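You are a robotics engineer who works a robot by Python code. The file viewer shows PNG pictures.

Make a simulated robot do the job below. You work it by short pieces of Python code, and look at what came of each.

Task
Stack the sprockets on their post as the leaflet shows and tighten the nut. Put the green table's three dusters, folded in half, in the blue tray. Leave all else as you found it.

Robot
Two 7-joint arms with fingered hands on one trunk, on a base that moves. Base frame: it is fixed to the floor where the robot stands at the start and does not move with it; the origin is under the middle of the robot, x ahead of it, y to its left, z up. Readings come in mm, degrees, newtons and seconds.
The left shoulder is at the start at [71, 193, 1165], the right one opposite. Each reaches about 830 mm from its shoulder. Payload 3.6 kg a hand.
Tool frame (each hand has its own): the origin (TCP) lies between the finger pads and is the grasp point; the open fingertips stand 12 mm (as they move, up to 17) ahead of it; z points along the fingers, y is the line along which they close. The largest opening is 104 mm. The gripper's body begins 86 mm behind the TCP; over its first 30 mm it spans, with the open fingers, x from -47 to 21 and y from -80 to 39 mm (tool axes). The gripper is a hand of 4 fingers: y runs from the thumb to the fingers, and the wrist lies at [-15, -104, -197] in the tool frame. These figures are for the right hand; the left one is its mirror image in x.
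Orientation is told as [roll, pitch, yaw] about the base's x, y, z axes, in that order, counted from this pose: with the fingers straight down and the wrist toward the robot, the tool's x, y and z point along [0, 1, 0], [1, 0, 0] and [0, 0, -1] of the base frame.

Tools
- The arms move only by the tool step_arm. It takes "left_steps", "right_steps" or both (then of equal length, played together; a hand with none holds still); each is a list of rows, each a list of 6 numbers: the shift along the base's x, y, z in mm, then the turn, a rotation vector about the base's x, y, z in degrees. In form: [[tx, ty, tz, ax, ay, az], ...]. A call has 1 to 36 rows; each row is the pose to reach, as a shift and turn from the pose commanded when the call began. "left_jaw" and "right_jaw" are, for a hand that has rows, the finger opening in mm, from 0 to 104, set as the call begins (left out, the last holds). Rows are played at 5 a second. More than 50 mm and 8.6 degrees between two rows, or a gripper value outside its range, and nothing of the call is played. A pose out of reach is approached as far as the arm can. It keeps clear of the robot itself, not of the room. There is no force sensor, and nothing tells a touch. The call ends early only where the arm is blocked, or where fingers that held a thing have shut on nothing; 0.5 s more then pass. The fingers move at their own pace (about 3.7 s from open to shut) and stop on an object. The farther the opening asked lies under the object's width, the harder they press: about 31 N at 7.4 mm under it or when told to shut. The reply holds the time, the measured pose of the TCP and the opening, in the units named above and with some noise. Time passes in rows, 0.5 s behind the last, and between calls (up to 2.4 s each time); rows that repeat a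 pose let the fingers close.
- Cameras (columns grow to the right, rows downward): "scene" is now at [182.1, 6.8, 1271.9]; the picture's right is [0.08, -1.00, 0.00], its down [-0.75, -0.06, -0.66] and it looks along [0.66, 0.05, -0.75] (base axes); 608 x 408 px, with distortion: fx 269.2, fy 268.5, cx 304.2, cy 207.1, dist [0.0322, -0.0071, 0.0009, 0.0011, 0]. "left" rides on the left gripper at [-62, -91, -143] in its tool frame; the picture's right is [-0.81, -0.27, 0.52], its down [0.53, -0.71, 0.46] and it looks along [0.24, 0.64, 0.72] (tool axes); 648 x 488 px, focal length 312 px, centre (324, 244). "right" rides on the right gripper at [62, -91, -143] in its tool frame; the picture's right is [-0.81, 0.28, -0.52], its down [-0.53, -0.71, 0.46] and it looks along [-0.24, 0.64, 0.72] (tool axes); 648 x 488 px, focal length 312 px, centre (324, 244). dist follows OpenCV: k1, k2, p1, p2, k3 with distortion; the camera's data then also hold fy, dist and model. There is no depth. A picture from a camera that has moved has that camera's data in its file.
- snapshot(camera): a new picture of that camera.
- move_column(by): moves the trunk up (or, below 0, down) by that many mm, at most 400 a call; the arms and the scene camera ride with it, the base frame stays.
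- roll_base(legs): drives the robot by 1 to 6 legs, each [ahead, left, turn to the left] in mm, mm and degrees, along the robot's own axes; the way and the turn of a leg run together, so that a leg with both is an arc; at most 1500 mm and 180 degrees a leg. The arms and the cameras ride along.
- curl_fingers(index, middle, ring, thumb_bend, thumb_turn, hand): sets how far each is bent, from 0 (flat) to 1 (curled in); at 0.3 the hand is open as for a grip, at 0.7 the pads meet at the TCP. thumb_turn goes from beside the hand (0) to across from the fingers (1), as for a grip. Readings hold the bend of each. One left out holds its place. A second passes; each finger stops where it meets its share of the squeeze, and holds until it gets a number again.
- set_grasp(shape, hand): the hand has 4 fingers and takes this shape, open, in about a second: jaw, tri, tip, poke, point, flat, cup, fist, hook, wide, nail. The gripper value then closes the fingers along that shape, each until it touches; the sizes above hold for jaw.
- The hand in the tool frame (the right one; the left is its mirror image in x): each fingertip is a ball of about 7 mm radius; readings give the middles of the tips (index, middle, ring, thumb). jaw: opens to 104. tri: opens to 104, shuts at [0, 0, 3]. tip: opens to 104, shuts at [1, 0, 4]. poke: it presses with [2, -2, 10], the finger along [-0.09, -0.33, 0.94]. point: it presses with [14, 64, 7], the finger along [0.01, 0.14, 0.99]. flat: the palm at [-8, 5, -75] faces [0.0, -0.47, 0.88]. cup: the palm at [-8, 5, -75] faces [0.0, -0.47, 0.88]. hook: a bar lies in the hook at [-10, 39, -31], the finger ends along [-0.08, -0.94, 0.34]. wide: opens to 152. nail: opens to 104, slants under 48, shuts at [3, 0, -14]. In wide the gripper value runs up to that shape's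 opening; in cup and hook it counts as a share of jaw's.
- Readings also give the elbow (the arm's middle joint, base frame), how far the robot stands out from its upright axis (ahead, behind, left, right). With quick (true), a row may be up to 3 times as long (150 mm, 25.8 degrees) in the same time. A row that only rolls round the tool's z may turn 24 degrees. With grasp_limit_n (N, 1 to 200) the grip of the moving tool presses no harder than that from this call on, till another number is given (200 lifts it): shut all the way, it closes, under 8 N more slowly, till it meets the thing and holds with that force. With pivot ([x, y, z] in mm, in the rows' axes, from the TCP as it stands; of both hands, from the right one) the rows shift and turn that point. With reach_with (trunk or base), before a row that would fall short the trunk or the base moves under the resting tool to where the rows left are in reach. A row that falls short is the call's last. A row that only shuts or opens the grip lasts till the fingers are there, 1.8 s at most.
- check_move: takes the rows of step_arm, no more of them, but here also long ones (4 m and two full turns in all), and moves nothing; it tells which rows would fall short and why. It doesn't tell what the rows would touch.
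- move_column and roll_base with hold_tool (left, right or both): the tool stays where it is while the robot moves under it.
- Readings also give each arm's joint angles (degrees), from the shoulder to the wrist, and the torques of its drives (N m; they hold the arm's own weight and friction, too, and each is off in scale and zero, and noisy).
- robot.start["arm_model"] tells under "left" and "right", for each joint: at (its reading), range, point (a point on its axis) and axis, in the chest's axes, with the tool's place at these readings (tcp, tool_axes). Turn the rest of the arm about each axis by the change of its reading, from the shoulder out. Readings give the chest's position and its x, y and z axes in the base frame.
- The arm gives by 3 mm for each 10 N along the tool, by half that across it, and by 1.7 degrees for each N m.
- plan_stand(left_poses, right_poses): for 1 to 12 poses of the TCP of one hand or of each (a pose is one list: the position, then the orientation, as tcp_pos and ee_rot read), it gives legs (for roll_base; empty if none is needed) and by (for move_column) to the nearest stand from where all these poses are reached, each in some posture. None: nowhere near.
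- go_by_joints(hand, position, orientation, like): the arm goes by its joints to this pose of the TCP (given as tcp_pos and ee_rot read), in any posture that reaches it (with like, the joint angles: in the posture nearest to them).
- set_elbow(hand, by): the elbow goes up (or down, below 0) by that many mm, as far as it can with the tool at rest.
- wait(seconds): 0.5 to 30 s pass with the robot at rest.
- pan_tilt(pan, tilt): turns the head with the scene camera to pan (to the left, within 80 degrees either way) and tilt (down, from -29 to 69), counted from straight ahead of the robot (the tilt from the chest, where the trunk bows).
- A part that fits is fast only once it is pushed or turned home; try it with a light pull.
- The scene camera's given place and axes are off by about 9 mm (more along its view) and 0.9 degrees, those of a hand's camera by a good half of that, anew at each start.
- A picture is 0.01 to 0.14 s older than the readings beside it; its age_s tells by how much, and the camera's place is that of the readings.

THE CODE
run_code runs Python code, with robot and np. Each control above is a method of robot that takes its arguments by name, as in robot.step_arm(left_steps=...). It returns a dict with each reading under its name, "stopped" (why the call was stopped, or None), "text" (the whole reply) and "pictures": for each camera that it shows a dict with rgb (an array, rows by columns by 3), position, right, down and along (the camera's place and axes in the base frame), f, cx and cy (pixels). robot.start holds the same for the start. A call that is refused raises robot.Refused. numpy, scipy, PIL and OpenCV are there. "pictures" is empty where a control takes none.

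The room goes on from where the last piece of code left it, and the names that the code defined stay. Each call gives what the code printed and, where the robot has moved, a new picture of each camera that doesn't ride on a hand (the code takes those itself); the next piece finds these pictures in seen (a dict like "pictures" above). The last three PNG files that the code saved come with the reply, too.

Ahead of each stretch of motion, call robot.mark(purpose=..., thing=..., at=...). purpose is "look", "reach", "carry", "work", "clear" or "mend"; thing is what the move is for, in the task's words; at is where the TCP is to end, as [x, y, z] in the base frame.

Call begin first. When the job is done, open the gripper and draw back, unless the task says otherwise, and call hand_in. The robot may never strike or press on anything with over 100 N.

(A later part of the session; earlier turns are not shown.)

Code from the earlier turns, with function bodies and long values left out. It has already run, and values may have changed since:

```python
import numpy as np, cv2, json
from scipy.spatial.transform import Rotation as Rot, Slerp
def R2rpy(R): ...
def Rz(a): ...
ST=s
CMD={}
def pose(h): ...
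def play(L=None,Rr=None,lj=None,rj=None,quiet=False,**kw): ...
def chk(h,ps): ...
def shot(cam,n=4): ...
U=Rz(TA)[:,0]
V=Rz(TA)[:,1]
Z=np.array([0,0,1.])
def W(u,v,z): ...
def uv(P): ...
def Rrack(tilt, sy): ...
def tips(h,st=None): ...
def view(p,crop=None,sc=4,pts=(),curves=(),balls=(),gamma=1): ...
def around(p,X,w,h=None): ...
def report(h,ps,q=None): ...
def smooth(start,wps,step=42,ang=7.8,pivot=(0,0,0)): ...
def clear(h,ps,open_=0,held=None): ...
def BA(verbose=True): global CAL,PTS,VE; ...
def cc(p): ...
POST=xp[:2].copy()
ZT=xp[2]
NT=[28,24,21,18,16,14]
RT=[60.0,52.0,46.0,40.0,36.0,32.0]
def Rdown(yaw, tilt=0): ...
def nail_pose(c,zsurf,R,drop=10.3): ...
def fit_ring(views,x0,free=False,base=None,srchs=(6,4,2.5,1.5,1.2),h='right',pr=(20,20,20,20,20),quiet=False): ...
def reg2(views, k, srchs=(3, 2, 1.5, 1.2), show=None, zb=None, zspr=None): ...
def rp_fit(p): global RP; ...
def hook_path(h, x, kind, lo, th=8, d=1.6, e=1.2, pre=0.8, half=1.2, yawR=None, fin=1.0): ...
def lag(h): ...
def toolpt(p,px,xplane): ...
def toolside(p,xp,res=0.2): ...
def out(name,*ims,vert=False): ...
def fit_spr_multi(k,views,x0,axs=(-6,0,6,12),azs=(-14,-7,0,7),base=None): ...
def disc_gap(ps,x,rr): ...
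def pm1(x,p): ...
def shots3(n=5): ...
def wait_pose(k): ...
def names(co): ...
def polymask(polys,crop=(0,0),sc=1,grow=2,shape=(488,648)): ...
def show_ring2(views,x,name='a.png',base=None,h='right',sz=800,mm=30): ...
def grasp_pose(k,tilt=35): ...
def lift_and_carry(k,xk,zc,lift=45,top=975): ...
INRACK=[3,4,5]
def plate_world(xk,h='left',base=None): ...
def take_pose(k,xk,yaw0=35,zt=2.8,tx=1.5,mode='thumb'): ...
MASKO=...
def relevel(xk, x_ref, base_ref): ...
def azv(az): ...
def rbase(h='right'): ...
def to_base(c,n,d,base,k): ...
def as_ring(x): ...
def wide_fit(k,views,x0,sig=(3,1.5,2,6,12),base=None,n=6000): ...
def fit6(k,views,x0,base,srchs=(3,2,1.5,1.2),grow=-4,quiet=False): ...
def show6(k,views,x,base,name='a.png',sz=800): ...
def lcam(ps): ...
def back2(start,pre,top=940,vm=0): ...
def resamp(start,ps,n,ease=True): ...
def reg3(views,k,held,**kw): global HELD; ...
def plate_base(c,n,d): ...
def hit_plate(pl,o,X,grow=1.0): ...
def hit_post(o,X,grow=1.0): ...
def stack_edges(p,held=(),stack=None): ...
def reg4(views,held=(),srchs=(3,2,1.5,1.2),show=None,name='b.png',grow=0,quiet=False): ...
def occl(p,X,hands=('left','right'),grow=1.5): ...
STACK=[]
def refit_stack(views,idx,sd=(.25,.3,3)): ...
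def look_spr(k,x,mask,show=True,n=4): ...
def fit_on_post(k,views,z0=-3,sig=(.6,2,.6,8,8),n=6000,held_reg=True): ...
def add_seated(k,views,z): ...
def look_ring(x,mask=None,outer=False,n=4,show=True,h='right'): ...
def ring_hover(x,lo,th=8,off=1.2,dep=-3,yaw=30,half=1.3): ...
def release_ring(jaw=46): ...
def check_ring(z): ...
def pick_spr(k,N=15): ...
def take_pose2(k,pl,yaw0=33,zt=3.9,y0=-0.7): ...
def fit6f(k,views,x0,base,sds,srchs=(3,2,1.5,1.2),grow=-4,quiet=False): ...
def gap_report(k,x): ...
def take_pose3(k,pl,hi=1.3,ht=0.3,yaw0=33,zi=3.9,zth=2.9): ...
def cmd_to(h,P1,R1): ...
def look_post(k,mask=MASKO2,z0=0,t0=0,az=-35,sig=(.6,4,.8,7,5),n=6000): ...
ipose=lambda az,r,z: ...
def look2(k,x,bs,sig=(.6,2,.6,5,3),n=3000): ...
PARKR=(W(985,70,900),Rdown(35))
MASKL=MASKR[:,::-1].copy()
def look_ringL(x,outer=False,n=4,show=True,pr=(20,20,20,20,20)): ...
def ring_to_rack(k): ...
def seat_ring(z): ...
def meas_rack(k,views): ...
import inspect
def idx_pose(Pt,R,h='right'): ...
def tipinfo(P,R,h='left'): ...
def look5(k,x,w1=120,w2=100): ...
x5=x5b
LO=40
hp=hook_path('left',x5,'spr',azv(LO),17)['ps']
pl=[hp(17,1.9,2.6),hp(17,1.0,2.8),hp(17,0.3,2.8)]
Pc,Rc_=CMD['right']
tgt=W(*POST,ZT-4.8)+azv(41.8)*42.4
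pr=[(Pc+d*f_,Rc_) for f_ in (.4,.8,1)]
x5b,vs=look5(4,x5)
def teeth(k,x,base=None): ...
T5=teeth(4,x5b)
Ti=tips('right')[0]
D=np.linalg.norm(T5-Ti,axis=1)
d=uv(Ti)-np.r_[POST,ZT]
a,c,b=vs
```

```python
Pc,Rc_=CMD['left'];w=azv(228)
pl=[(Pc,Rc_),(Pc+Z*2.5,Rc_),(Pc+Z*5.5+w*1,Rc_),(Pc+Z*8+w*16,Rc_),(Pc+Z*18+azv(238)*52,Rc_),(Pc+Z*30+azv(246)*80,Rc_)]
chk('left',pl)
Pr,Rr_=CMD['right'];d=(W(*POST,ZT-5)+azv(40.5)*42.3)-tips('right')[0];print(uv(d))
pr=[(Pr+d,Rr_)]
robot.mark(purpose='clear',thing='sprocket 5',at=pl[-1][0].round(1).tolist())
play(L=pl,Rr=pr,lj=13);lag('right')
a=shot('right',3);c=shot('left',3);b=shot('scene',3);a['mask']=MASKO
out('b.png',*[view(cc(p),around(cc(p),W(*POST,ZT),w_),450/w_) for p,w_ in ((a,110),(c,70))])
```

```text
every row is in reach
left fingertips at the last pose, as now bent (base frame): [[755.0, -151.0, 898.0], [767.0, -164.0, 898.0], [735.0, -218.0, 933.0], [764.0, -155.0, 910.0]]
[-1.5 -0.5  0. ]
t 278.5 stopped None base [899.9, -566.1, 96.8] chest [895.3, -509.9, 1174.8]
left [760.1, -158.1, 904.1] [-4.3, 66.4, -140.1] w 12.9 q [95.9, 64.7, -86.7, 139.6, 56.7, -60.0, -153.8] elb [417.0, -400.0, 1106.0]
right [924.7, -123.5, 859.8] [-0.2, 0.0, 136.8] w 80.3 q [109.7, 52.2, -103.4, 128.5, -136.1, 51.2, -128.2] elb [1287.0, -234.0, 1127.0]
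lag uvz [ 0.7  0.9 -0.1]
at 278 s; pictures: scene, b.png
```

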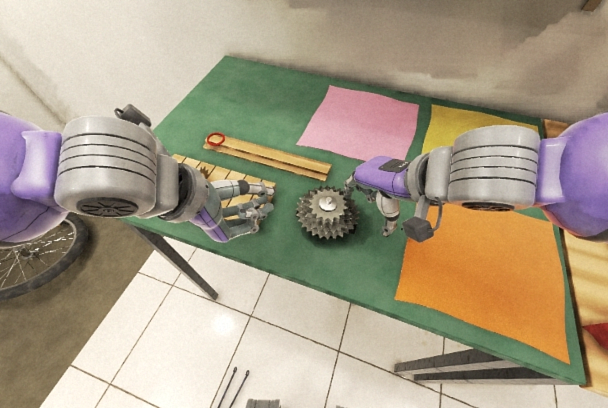

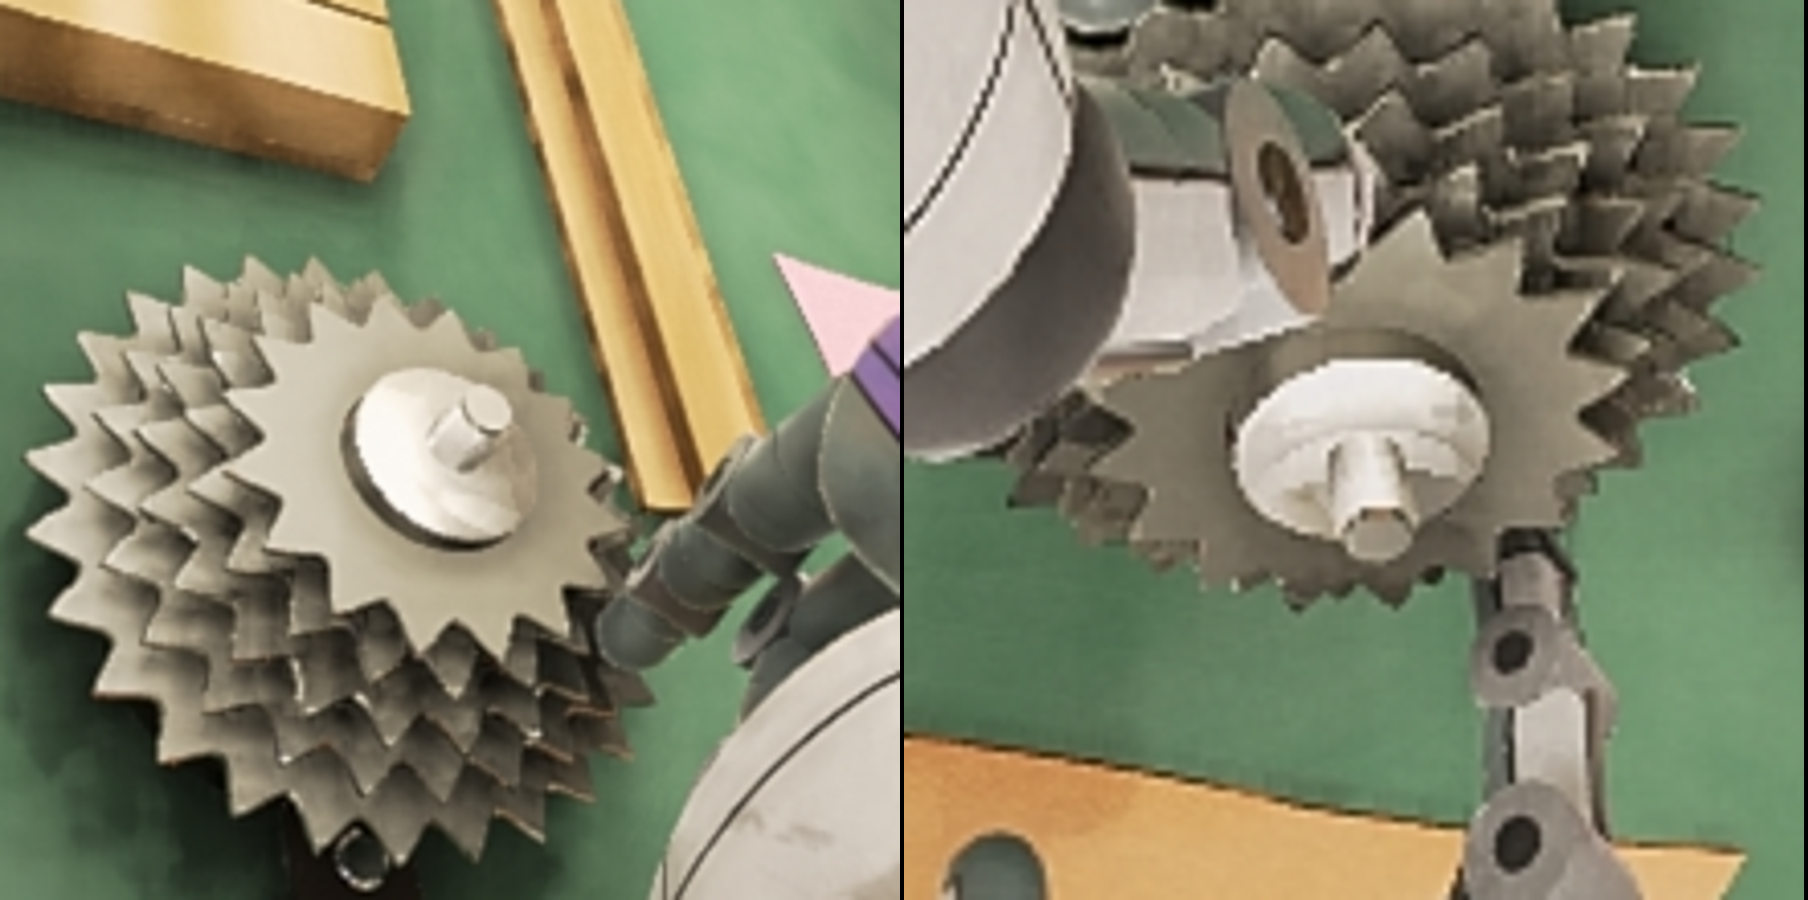

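```python
add_seated(4,[a,c,b],-6.2)
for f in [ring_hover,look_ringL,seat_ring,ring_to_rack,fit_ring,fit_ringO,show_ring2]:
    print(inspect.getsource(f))
print(uv(PTS))
```

```text
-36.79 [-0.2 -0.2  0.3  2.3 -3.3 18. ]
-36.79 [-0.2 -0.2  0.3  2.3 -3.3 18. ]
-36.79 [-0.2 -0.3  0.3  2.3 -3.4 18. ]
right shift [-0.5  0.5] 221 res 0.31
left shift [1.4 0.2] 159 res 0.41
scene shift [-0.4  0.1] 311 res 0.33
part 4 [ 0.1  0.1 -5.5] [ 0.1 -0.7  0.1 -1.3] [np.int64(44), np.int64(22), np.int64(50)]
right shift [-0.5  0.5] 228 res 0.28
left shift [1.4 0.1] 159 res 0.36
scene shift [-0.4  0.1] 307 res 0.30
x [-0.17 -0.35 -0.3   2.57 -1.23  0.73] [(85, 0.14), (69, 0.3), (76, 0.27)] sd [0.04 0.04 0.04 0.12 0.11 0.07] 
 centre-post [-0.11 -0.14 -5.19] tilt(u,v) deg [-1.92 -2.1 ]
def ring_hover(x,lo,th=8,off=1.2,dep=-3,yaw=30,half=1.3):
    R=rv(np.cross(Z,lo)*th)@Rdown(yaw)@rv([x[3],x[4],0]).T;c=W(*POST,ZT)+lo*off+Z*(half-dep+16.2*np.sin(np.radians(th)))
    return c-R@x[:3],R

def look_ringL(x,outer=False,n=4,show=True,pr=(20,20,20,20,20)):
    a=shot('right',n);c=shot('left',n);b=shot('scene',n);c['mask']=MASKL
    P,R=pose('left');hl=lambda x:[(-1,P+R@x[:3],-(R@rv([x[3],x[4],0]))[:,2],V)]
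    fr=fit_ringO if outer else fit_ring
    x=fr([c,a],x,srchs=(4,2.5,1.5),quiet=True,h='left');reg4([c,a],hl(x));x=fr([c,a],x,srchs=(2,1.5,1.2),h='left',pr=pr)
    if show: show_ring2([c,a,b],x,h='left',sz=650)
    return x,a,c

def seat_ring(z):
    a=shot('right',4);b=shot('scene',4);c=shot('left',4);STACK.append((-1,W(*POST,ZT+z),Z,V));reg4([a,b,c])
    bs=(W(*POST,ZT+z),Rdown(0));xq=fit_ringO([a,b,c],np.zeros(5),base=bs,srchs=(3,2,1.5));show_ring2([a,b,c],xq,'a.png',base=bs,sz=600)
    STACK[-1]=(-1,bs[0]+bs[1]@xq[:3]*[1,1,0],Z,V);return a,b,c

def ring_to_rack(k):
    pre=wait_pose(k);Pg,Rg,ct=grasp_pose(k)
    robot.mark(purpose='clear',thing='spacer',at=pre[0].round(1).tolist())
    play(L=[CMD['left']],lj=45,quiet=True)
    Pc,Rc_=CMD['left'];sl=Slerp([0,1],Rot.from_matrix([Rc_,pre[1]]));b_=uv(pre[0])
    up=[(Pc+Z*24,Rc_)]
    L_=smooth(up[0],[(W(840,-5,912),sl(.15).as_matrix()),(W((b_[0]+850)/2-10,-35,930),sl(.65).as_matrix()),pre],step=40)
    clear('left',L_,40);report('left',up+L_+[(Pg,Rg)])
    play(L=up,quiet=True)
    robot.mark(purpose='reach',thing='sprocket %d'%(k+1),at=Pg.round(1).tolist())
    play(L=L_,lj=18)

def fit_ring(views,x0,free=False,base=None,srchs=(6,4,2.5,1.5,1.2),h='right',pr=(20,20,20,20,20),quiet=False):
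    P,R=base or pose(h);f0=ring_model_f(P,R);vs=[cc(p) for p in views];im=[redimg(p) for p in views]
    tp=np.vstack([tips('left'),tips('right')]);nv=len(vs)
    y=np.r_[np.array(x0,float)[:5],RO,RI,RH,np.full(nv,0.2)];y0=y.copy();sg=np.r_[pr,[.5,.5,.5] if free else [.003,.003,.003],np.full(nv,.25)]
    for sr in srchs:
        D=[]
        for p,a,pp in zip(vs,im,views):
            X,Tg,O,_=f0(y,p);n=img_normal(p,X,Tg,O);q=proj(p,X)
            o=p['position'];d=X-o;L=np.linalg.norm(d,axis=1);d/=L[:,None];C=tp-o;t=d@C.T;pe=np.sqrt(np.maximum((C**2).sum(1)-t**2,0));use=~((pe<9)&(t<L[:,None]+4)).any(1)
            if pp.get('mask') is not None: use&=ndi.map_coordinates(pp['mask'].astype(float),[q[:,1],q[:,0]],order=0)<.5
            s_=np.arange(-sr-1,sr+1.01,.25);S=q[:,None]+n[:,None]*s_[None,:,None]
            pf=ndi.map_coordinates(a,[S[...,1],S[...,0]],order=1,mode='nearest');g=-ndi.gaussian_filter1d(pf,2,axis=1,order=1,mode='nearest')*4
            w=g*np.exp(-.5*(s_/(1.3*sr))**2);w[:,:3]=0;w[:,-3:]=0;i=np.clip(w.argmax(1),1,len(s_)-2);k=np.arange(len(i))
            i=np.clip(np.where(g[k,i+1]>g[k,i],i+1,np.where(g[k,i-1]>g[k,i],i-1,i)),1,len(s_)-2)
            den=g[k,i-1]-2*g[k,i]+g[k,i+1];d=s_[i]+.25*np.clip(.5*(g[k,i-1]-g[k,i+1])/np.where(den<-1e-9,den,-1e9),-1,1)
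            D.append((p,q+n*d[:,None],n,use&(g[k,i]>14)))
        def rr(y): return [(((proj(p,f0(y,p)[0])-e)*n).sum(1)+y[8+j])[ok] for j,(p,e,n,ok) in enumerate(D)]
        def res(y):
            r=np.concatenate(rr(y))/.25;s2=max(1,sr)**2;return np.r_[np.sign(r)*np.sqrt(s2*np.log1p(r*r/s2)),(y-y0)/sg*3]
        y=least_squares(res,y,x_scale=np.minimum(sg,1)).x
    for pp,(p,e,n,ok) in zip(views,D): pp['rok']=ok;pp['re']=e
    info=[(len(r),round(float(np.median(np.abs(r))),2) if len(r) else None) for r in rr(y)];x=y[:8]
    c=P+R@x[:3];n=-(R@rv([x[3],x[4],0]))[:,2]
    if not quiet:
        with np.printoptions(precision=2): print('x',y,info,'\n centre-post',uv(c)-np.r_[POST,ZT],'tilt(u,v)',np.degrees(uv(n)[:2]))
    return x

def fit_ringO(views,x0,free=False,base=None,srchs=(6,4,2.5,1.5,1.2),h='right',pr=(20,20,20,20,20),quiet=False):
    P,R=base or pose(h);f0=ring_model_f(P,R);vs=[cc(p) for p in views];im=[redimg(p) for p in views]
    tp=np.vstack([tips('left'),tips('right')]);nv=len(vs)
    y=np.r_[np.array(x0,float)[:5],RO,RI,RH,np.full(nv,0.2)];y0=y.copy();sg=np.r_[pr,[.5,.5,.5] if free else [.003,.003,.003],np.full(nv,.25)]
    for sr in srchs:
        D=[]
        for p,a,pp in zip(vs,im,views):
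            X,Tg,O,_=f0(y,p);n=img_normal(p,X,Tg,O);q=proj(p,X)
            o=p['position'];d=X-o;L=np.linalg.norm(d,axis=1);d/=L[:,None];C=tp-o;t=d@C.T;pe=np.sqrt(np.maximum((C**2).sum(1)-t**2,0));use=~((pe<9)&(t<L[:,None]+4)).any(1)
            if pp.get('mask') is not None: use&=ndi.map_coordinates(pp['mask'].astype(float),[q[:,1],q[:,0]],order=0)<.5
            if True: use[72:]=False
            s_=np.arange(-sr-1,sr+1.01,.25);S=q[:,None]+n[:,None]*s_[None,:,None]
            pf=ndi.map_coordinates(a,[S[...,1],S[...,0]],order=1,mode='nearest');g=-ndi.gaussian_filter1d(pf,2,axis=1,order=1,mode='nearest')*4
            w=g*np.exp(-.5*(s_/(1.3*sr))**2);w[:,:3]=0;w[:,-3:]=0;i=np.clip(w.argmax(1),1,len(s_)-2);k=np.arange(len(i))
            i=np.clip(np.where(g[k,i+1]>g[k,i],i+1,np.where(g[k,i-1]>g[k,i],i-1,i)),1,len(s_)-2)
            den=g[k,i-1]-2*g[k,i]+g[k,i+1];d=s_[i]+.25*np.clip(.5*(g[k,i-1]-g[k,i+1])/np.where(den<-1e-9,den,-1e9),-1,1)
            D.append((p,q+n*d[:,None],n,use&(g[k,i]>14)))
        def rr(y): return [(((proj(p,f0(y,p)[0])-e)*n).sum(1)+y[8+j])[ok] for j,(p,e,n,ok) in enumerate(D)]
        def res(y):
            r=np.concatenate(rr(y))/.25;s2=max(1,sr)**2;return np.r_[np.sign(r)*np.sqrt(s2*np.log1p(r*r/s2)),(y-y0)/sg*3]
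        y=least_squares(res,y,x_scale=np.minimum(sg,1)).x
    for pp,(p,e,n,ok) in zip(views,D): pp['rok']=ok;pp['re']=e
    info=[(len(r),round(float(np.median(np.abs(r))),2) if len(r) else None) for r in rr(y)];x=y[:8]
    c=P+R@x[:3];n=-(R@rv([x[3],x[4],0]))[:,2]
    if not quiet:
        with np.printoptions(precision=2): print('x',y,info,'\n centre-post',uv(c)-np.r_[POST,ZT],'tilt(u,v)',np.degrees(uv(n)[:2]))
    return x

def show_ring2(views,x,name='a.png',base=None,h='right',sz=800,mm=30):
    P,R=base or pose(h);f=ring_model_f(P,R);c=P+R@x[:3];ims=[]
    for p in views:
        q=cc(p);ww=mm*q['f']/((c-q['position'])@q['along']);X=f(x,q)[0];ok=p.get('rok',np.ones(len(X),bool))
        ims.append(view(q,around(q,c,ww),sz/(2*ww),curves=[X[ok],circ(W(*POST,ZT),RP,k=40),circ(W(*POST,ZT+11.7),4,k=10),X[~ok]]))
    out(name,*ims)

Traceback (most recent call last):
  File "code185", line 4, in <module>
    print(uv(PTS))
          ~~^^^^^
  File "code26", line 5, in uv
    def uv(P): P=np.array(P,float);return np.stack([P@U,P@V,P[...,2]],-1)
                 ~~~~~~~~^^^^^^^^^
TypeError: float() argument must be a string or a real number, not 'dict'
at 278 s; pictures: b.png
```

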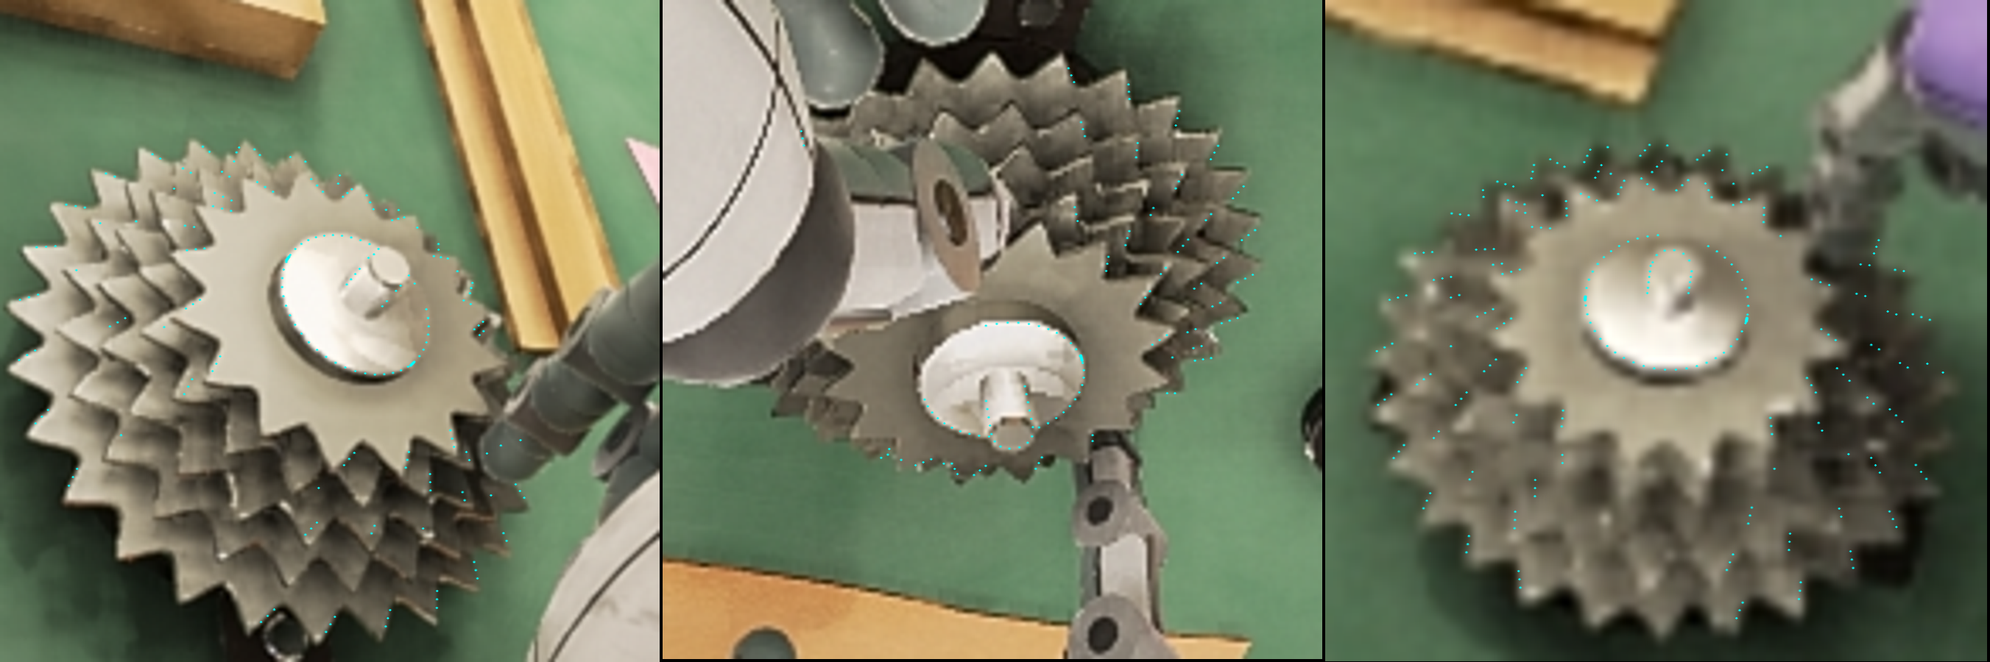

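```python
print({k:uv(v).round(1).tolist() for k,v in PTS.items()})
Rd=Rdown(-25)
Pg=PTS['ring0']-Rd@[0,0,4.6]+Z*4.0
hov=(Pg+Z*28,Rd)
Pc,Rc_=CMD['left'];sl=Slerp([0,1],Rot.from_matrix([Rc_,Rd]));print(uv(Pc),uv(Pg))
pl=smooth(CMD['left'],[(W(700,0,925),sl(.35).as_matrix()),(W(590,95,900),sl(.88).as_matrix()),hov],step=42)
INRACK[:]=[5];clear('left',pl,62);report('left',pl+[(Pg,Rd)]);print(len(pl))
```

```text
{'nut': [924.0, 138.4, 821.7], 'orBL': [1026.0, 144.7, 800.8], 'orFL': [1017.5, -107.2, 800.8], 'orFR': [1266.5, -112.4, 801.0], 'pinkBL': [748.1, 427.2, 801.4], 'pinkBR': [996.0, 421.9, 800.4], 'pinkFL': [739.3, 174.0, 800.9], 'pinkFR': [986.9, 170.1, 800.4], 'ring0': [560.9, 117.1, 813.5], 'ring1': [621.9, 114.0, 813.5], 'ring2': [687.5, 116.7, 813.5], 'ring3': [745.5, 116.3, 813.5], 'ring4': [812.3, 116.6, 813.5], 'screwL': [816.7, 0.8, 805.7], 'screwR': [917.0, -0.2, 806.7], 'stud': [866.7, 1.3, 873.0], 'yelFL': [1019.3, 183.3, 800.2], 'yelFR': [1268.3, 177.2, 801.0]}
[774.2 -51.  903.3] [560.9 117.1 822.1]
clear hand-rack 36 hand-table 39 hand-post 95 | disc-rack 999 disc-post 999
n 23 worst 57.8 margin 1 q [ 125.   51. -126.   82.  -99.   20. -171.] maxdq 105.0 elb [ 509. -241. 1212.] min elb z 1113.0
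22
at 278 s; pictures: none, as the robot has not moved
```

```python
print([ (j['at'],j['range']) for j in robot.start['arm_model']['left']['joints']] if 'joints' in robot.start['arm_model']['left'] else robot.start['arm_model']['left'])
chk('left',pl+[(Pg,Rd)])
print(R2rpy(Rd),R2rpy(Rc_))
```

```text
{'at': [72.39, 40.11, -15.07, 127.46, 45.77, -115.09, 37.22], 'range': [[-66.0, 170.0], [-23.0, 147.0], [-147.0, 147.0], [2.0, 144.0], [-164.0, 164.0], [-115.0, 115.0], [-172.0, 172.0]], 'point': [[20.0, 124.6, 0.0], [20.0, 192.6, 0.0], [88.2, 252.9, -21.7], [260.6, 387.8, -46.8], [277.7, 348.6, 39.8], [261.1, 240.9, 202.6], [311.0, 240.9, 179.6]], 'axis': [[0.0, -1.0, 0.0], [0.3025, 0.0, 0.9532], [-0.7289, -0.6443, 0.2313], [0.5143, -0.7385, -0.436], [0.0848, 0.5497, -0.831], [-0.2527, -0.7949, -0.5516], [-0.9088, -0.0006, 0.4172]], 'slides': [False, False, False, False, False, False, False], 'tcp': [446.6, 226.1, 78.5], 'tool_axes': [[0.0005, 1.0, 0.0024], [0.8801, -0.0016, 0.4747], [0.4747, 0.0019, -0.8801]]}
left hand would fall short: row 4, 5, 6, 7, 8, 9, 10, 11, 12, 13, 14, 15, 16, 17, 18, 19, 20, 21, 22, 23 (row 4: joint 3, 7 at its end (1 is at the shoulder); short by 8.0 mm and 4.0 degrees; another posture of the arm reaches the last pose; with reach_with the robot looks for a place from which the rows are in reach)
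left fingertips at the last pose, as now bent (base frame): [[587.0, 44.0, 818.0], [572.0, 54.0, 818.0], [547.0, 45.0, 878.0], [564.0, 25.0, 819.0]]
[ 0.  0. 57.] [  -4.4   66.2 -140.2]
at 278 s; pictures: scene
```

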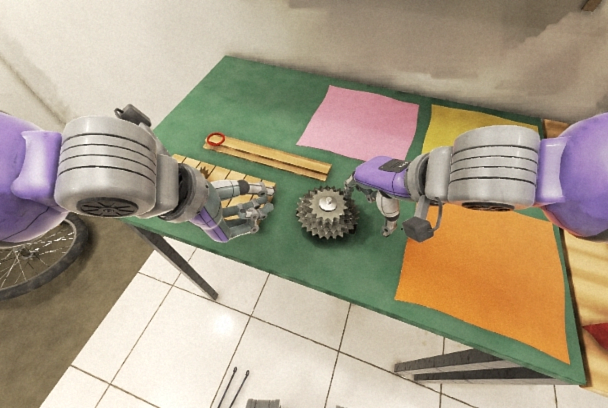

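```python
best=None
for Rm_,nm in [(Rrack(35,1),'r35'),(Rrack(15,1),'r15'),(Rz(-15)@Rrack(25,1),'r25-15')]:
    s1=Slerp([0,1],Rot.from_matrix([Rc_,Rm_]));s2=Slerp([0,1],Rot.from_matrix([Rm_,Rd]))
    pl=smooth(CMD['left'],[(W(730,0,925),s1(.45).as_matrix()),(W(650,55,925),Rm_),(W(578,105,888),s2(.8).as_matrix()),hov],step=42,ang=8.2)
    print(nm);clear('left',pl,62);report('left',pl+[(Pg,Rd)])
    if nm=='r25-15': best=pl
```

```text
r35
clear hand-rack 45 hand-table 39 hand-post 79 | disc-rack 999 disc-post 999
n 25 worst 0.0 margin 6 q [ 98.  47. -83.  66.  98. -43. -30.] maxdq 8.0 elb [ 509. -252. 1088.] min elb z 1088.0
r15
clear hand-rack 45 hand-table 39 hand-post 80 | disc-rack 999 disc-post 999
n 26 worst 0.0 margin 6 q [ 97.  47. -81.  66.  97. -44. -29.] maxdq 7.0 elb [ 509. -253. 1085.] min elb z 1085.0
r25-15
clear hand-rack 45 hand-table 39 hand-post 82 | disc-rack 999 disc-post 999
n 26 worst 0.0 margin 7 q [101.  47. -88.  66. 101. -41. -30.] maxdq 9.0 elb [ 508. -250. 1096.] min elb z 1096.0
at 278 s; pictures: none, as the robot has not moved
```

```python
Rm_=Rrack(35,1)
s1=Slerp([0,1],Rot.from_matrix([Rc_,Rm_]));s2=Slerp([0,1],Rot.from_matrix([Rm_,Rd]))
pl=smooth(CMD['left'],[(W(730,0,925),s1(.45).as_matrix()),(W(650,55,925),Rm_),(W(578,105,888),s2(.8).as_matrix()),hov],step=42,ang=8.2)
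Pr,Rr_=CMD['right']
pr=[(Pr+azv(41)*5,Rr_)]+smooth((Pr+azv(41)*5,Rr_),[(Pr+azv(45)*20+Z*16,Rr_),PARKR],step=25)
chk('left',pl);chk('right',pr)
robot.mark(purpose='reach',thing='spacer',at=Pg.round(1).tolist())
play(L=pl,Rr=pr,lj=58)
a=shot('right',4);c=shot('left',4);b=shot('scene',4);c['mask']=MASKL
print(np.array(ST['left_fingertips']).tolist())
out('b.png',*[view(cc(p),around(cc(p),X,w_),450/w_) for p,X,w_ in ((a,W(*POST,ZT),100),(c,PTS['ring0'],110))])
```

```text
left hand would fall short: row 23 (row 23: joint 7 at its end (1 is at the shoulder); short by 12.0 mm and 218.0 degrees; another posture of the arm reaches the last pose; with reach_with the robot looks for a place from which the rows are in reach)
left fingertips at the last pose, as now bent (base frame): [[587.0, 44.0, 846.0], [572.0, 54.0, 846.0], [547.0, 45.0, 906.0], [564.0, 25.0, 847.0]]
every row is in reach
right fingertips at the last pose, as now bent (base frame): [[964.0, -26.0, 896.0], [995.0, -67.0, 947.0], [1011.0, -63.0, 955.0], [1007.0, -111.0, 897.0]]
t 283.9 stopped None base [899.9, -566.1, 96.8] chest [895.0, -510.7, 1175.9]
left [571.4, 37.5, 850.3] [0.0, -0.1, 56.9] w 56.2 q [102.0, 48.6, -85.1, 68.9, 98.9, -45.0, -27.4] elb [463.0, -323.0, 1105.0]
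right [984.9, -68.1, 899.8] [0.2, 0.0, 116.9] w 76.0 q [113.8, 58.7, -99.1, 125.8, -131.0, 58.2, -120.6] elb [1312.0, -256.0, 1147.0]
[[-9.4, 35.4, 4.4], [9.4, 36.0, 4.6], [25.7, -6.9, -55.7], [0.3, -37.3, 3.0]]
at 284 s; pictures: scene, b.png
```

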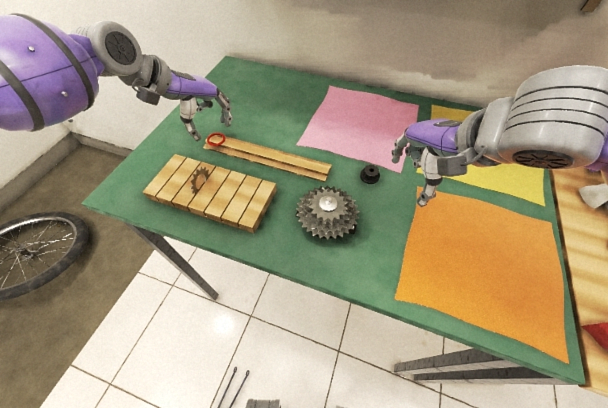

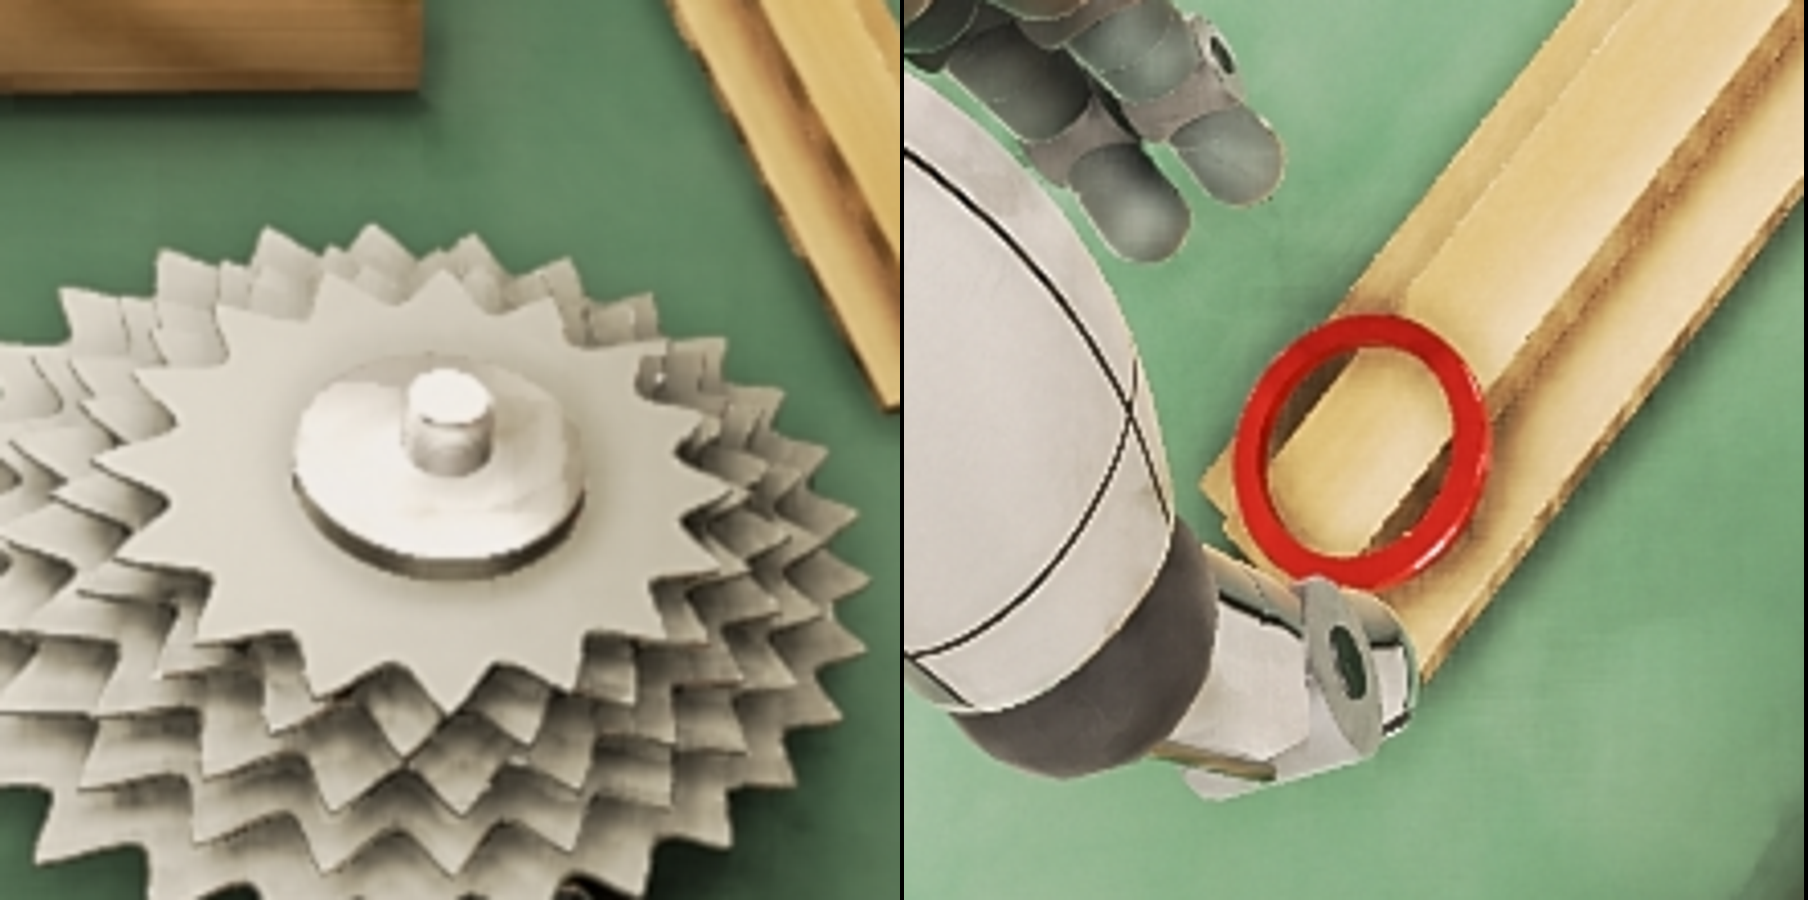

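```python
STACK.pop()
add_seated(4,[a,b],-6.2)
P,R=pose('left');x0=np.r_[R.T@(PTS['ring0']-P),0,0]
xr=fit_ring([c],x0,h='left',pr=(20,20,1,2,2))
show_ring2([c,b],xr,h='left',sz=600)
print(uv(P+R@xr[:3]))
```

```text
-26.29 [ 1.  -1.3 -0.5 -1.7 -1.4 17.3]
-26.29 [ 1.  -1.3 -0.5 -1.7 -1.4 17.3]
-26.29 [ 1.  -1.3 -0.5 -1.7 -1.4 17.3]
right shift [-0.8  0.9] 272 res 0.25
scene shift [-0.3  0.3] 337 res 0.25
part 4 [ 0.1  0.  -6.1] [ 0.  -0.1  0.   0.3] [np.int64(60), np.int64(51)]
right shift [-0.8  0.8] 274 res 0.22
scene shift [-0.3  0.3] 341 res 0.25
x [ 0.19 -0.24  0.02  0.   -0.06  0.03] [(96, 0.13), (73, 0.19)] sd [0.08 0.13 0.02 0.17 0.14 0.07] 
 centre-post [ 0.24 -0.03 -5.9 ] tilt(u,v) deg [-0.06  0.02]
x [-0.75  0.63 36.07  0.44  0.58 20.75 16.14  2.41  0.4 ] [(120, 0.28)] 
 centre-post [-305.11  116.4   -46.98] tilt(u,v) [0.67 0.06]
[561.6 117.  814.2]
at 284 s; pictures: b.png, a.png
```

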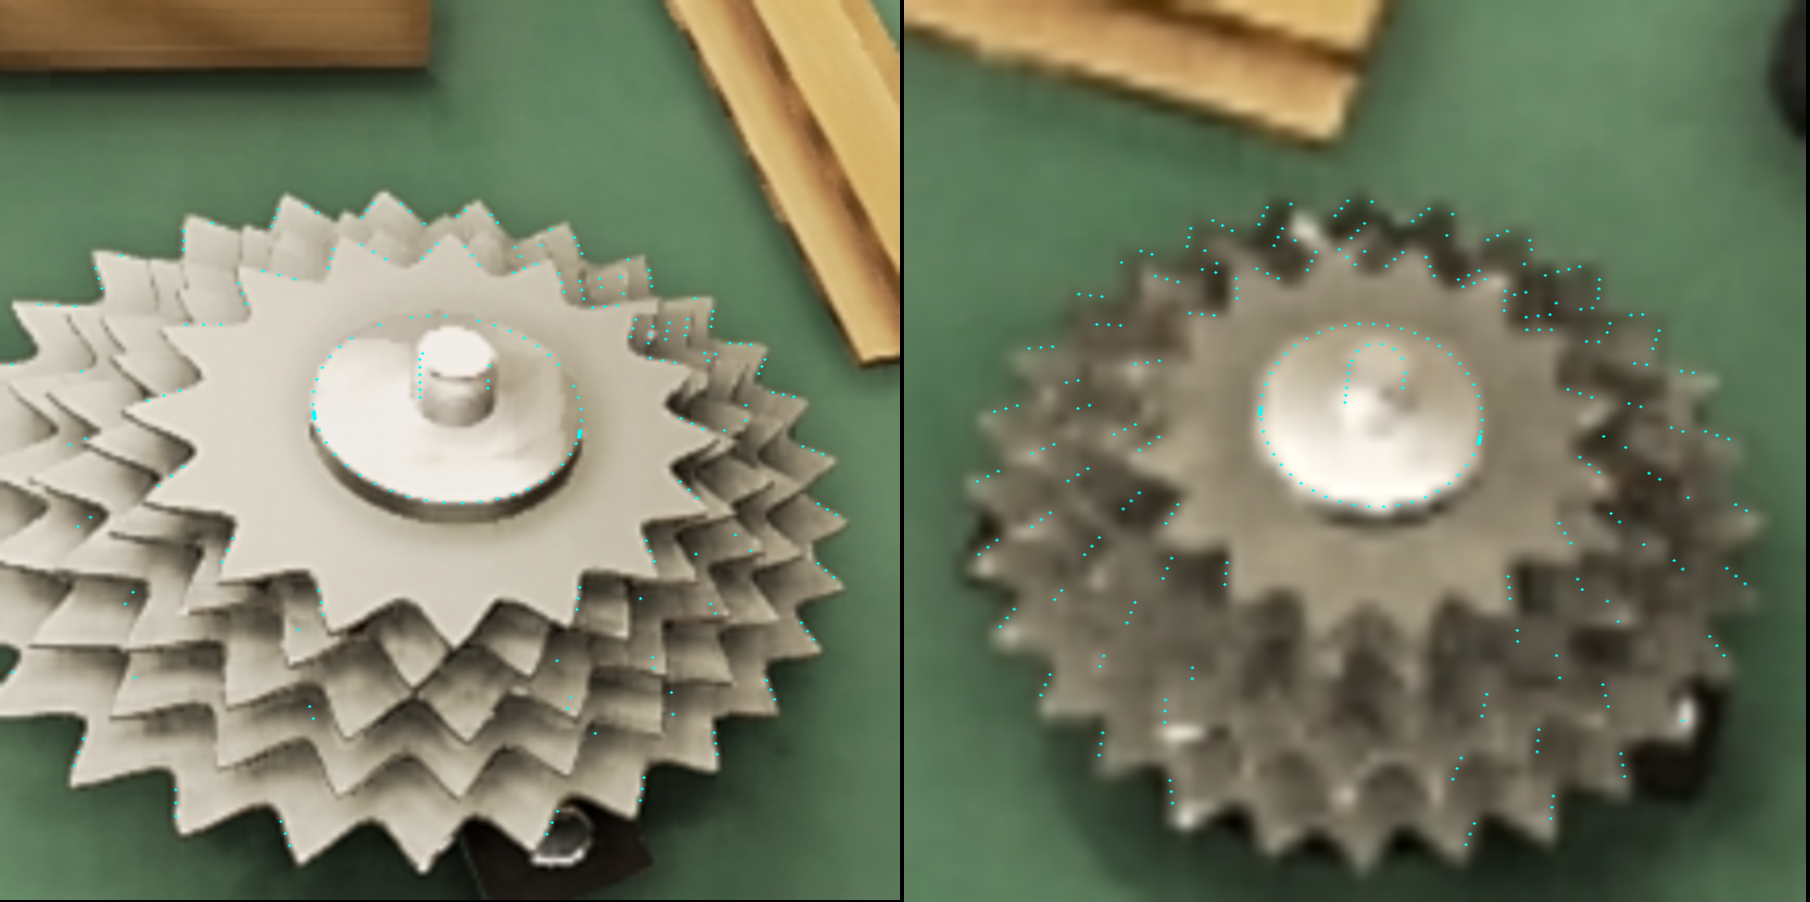

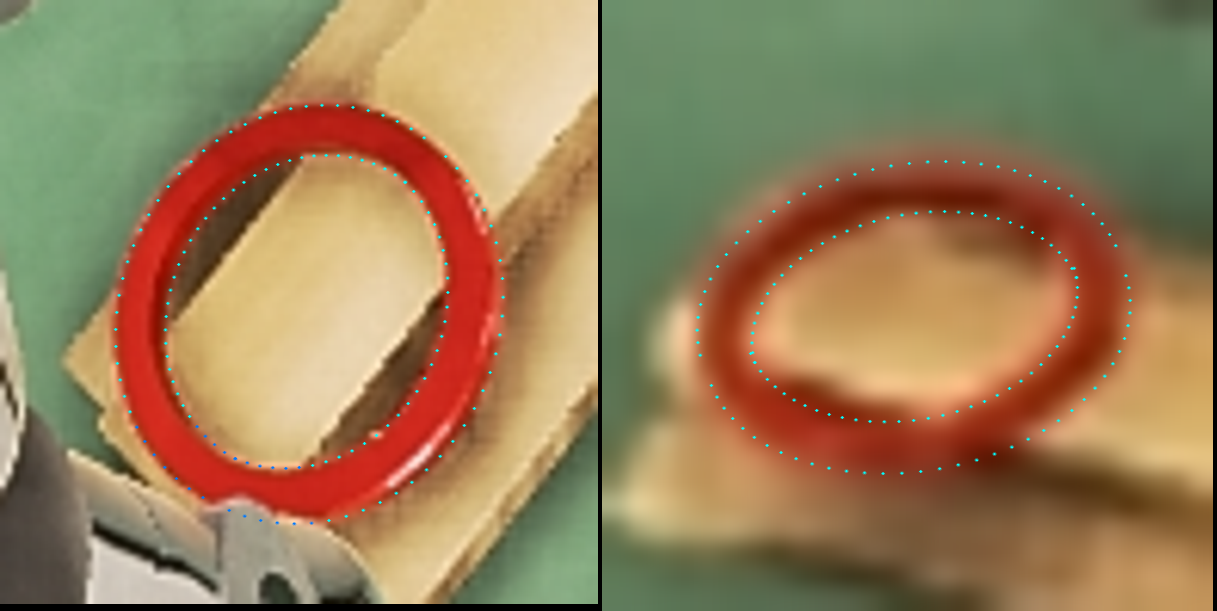

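```python
Pc,Rc_=CMD['left'];Pm,Rm=pose('left')
d=Rm@(xr[:3]-np.array([0.1,0.1,8.2]));print(uv(d))
pl=[(Pc+d*[1,1,.55],Rc_),(Pc+d*[1,1,.88],Rc_),(Pc+d,Rc_)]
robot.mark(purpose='reach',thing='spacer',at=pl[-1][0].round(1).tolist())
play(L=pl,lj=50,quiet=True);lag('left')
play(L=[CMD['left']]*2,lj=30,grasp_limit_n=11,quiet=True);lag('left')
print(np.array(ST['left_fingertips']).tolist(),ST['left_gripper_width'])
c=shot('left',4);b=shot('scene',4);c['mask']=MASKL
xr2=fit_ring([c],np.r_[0,0,7.5,0,0],h='left',srchs=(4,2.5,1.5,1.2),pr=(20,20,5,8,8))
show_ring2([c,b],xr2,h='left',sz=800,mm=40)
```

```text
[  1.    0.2 -27.9]
lag uvz [-0.2  0.2 -0.7]
lag uvz [0.3 0.7 1.9]
[[-8.8, 19.7, 2.9], [8.8, 20.5, 3.2], [25.6, -7.0, -62.4], [-0.7, -22.3, 1.9]] 32.0
x [-0.12 -3.97  5.48 -1.31  8.91 20.75 16.14  2.41  0.3 ] [(56, 0.13)] 
 centre-post [-306.    113.7   -42.51] tilt(u,v) [ 7.36 -4.99]
at 286 s; pictures: scene, a.png
```

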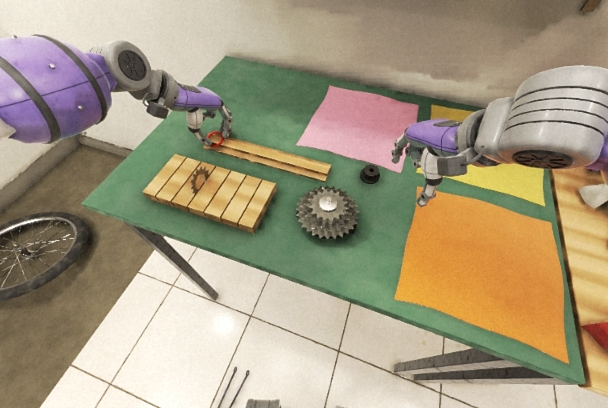

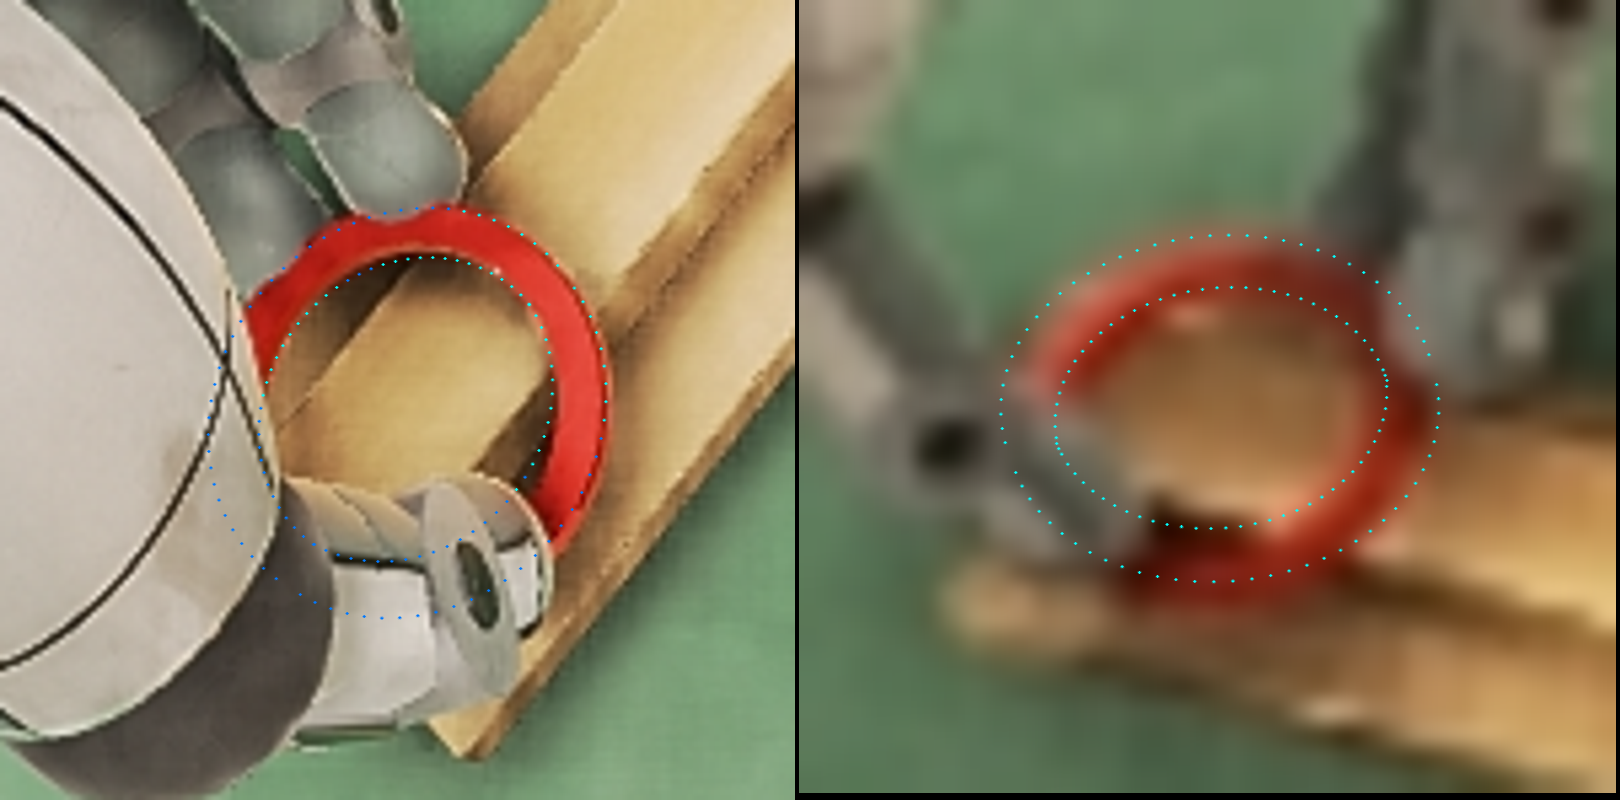

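```python
robot.mark(purpose='mend',thing='spacer',at=CMD['left'][0].round(1).tolist())
play(L=[CMD['left']]*2,lj=52,quiet=True);lag('left')
print(np.array(ST['left_fingertips']).tolist(),ST['left_gripper_width'])
c=shot('left',4);b=shot('scene',4);c['mask']=MASKL
xr2=fit_ring([c],np.r_[0,-1,8,0,0],h='left',srchs=(8,6,4,2.5,1.5,1.2),pr=(20,20,.5,1,1))
show_ring2([c,b],xr2,h='left',sz=800,mm=40)
```

```text
lag uvz [-0.2  0.1 -0.4]
[[-9.0, 33.2, 3.4], [8.0, 32.1, 4.3], [25.2, -7.2, -55.9], [-1.5, -32.9, 3.7]] 51.5
x [-0.19 -3.86  7.91  0.11  0.29 20.75 16.14  2.41  0.29] [(85, 0.31)] 
 centre-post [-306.42  113.18  -47.23] tilt(u,v) [0.22 0.02]
at 288 s; pictures: scene, a.png
```

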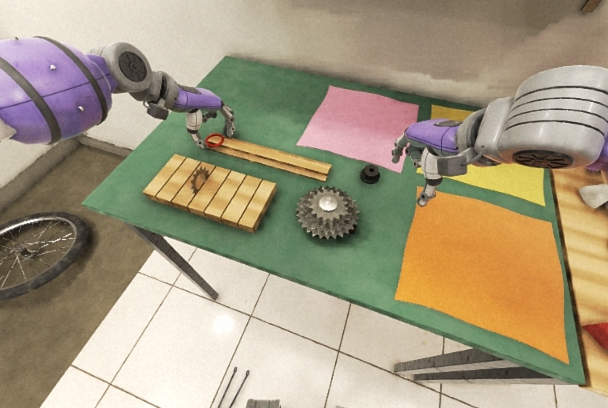

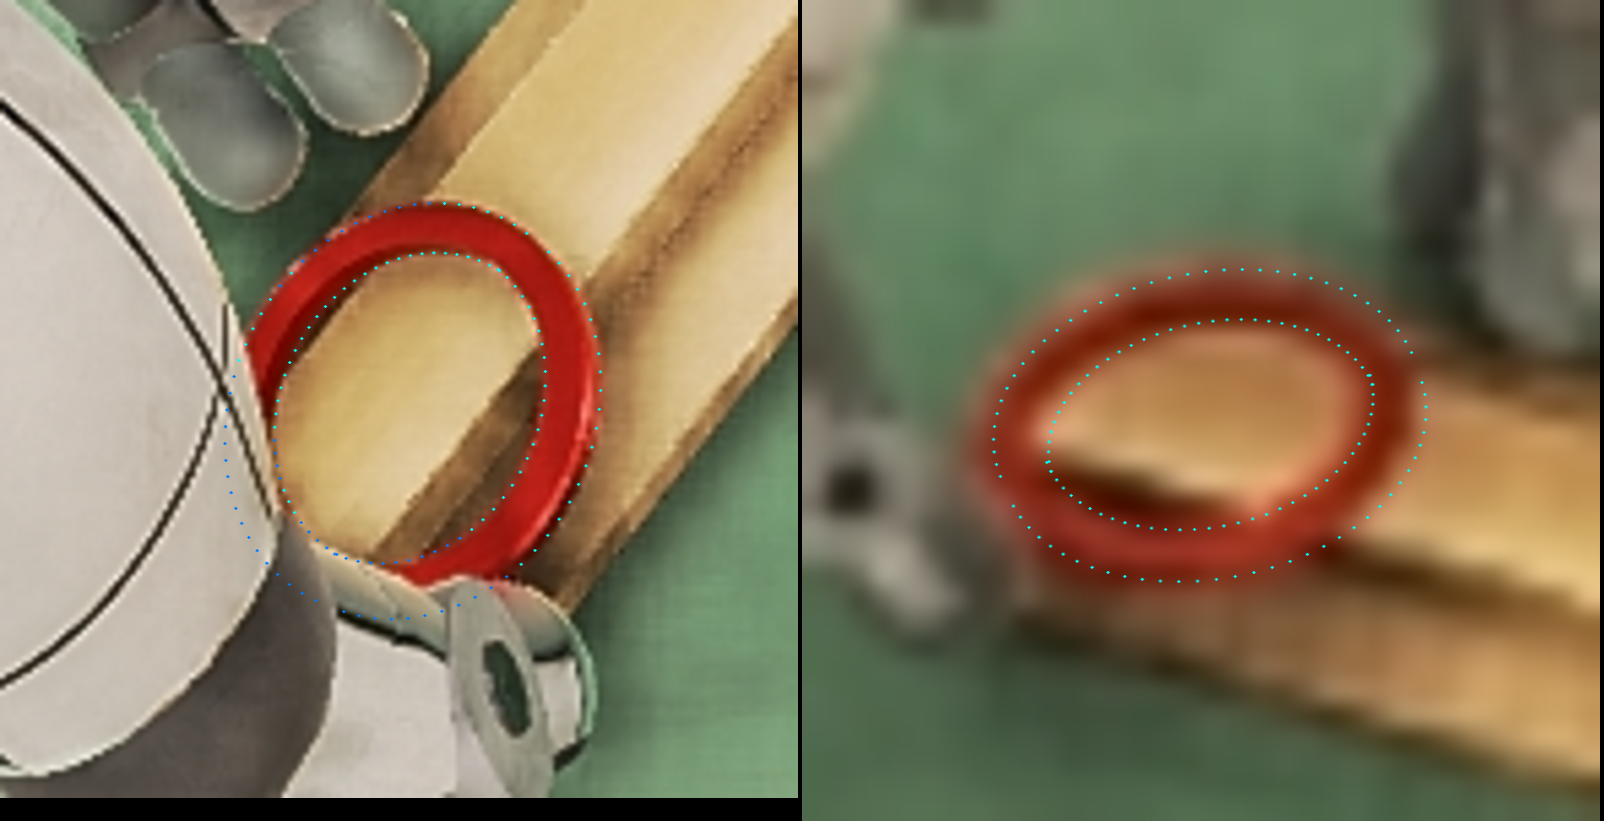

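```python
Pc,Rc_=CMD['left'];Pm,Rm=pose('left')
d=Rm@(xr2[:3]-np.array([0.1,0.1,5.6]));print(uv(d))
pl=[(Pc+d*[1,1,.3],Rc_),(Pc+d,Rc_)]
robot.mark(purpose='mend',thing='spacer',at=pl[-1][0].round(1).tolist())
play(L=pl,quiet=True);lag('left')
play(L=[CMD['left']]*2,lj=30,grasp_limit_n=10,quiet=True);lag('left')
print(np.array(ST['left_fingertips']).tolist(),ST['left_gripper_width'])
c=shot('left',4);b=shot('scene',4);c['mask']=MASKL
xr2=fit_ring([c],np.r_[0,0,5.5,0,0],h='left',srchs=(4,2.5,1.5,1.2),pr=(20,20,5,8,8))
show_ring2([c,b],xr2,h='left',sz=800,mm=40)
```

```text
[-1.4 -3.7 -2.3]
lag uvz [ 0.1 -0.1  0.1]
lag uvz [0.1 0.4 0.3]
[[-9.7, 25.6, 4.2], [9.6, 26.9, 3.7], [25.3, -6.1, -63.1], [-0.8, -23.5, 2.6]] 37.8
x [ 0.41  2.15  5.45  1.47 -0.2  20.75 16.14  2.41  0.3 ] [(53, 0.31)] 
 centre-post [-305.55  115.49  -46.37] tilt(u,v) [0.31 1.37]
at 290 s; pictures: scene, a.png
```

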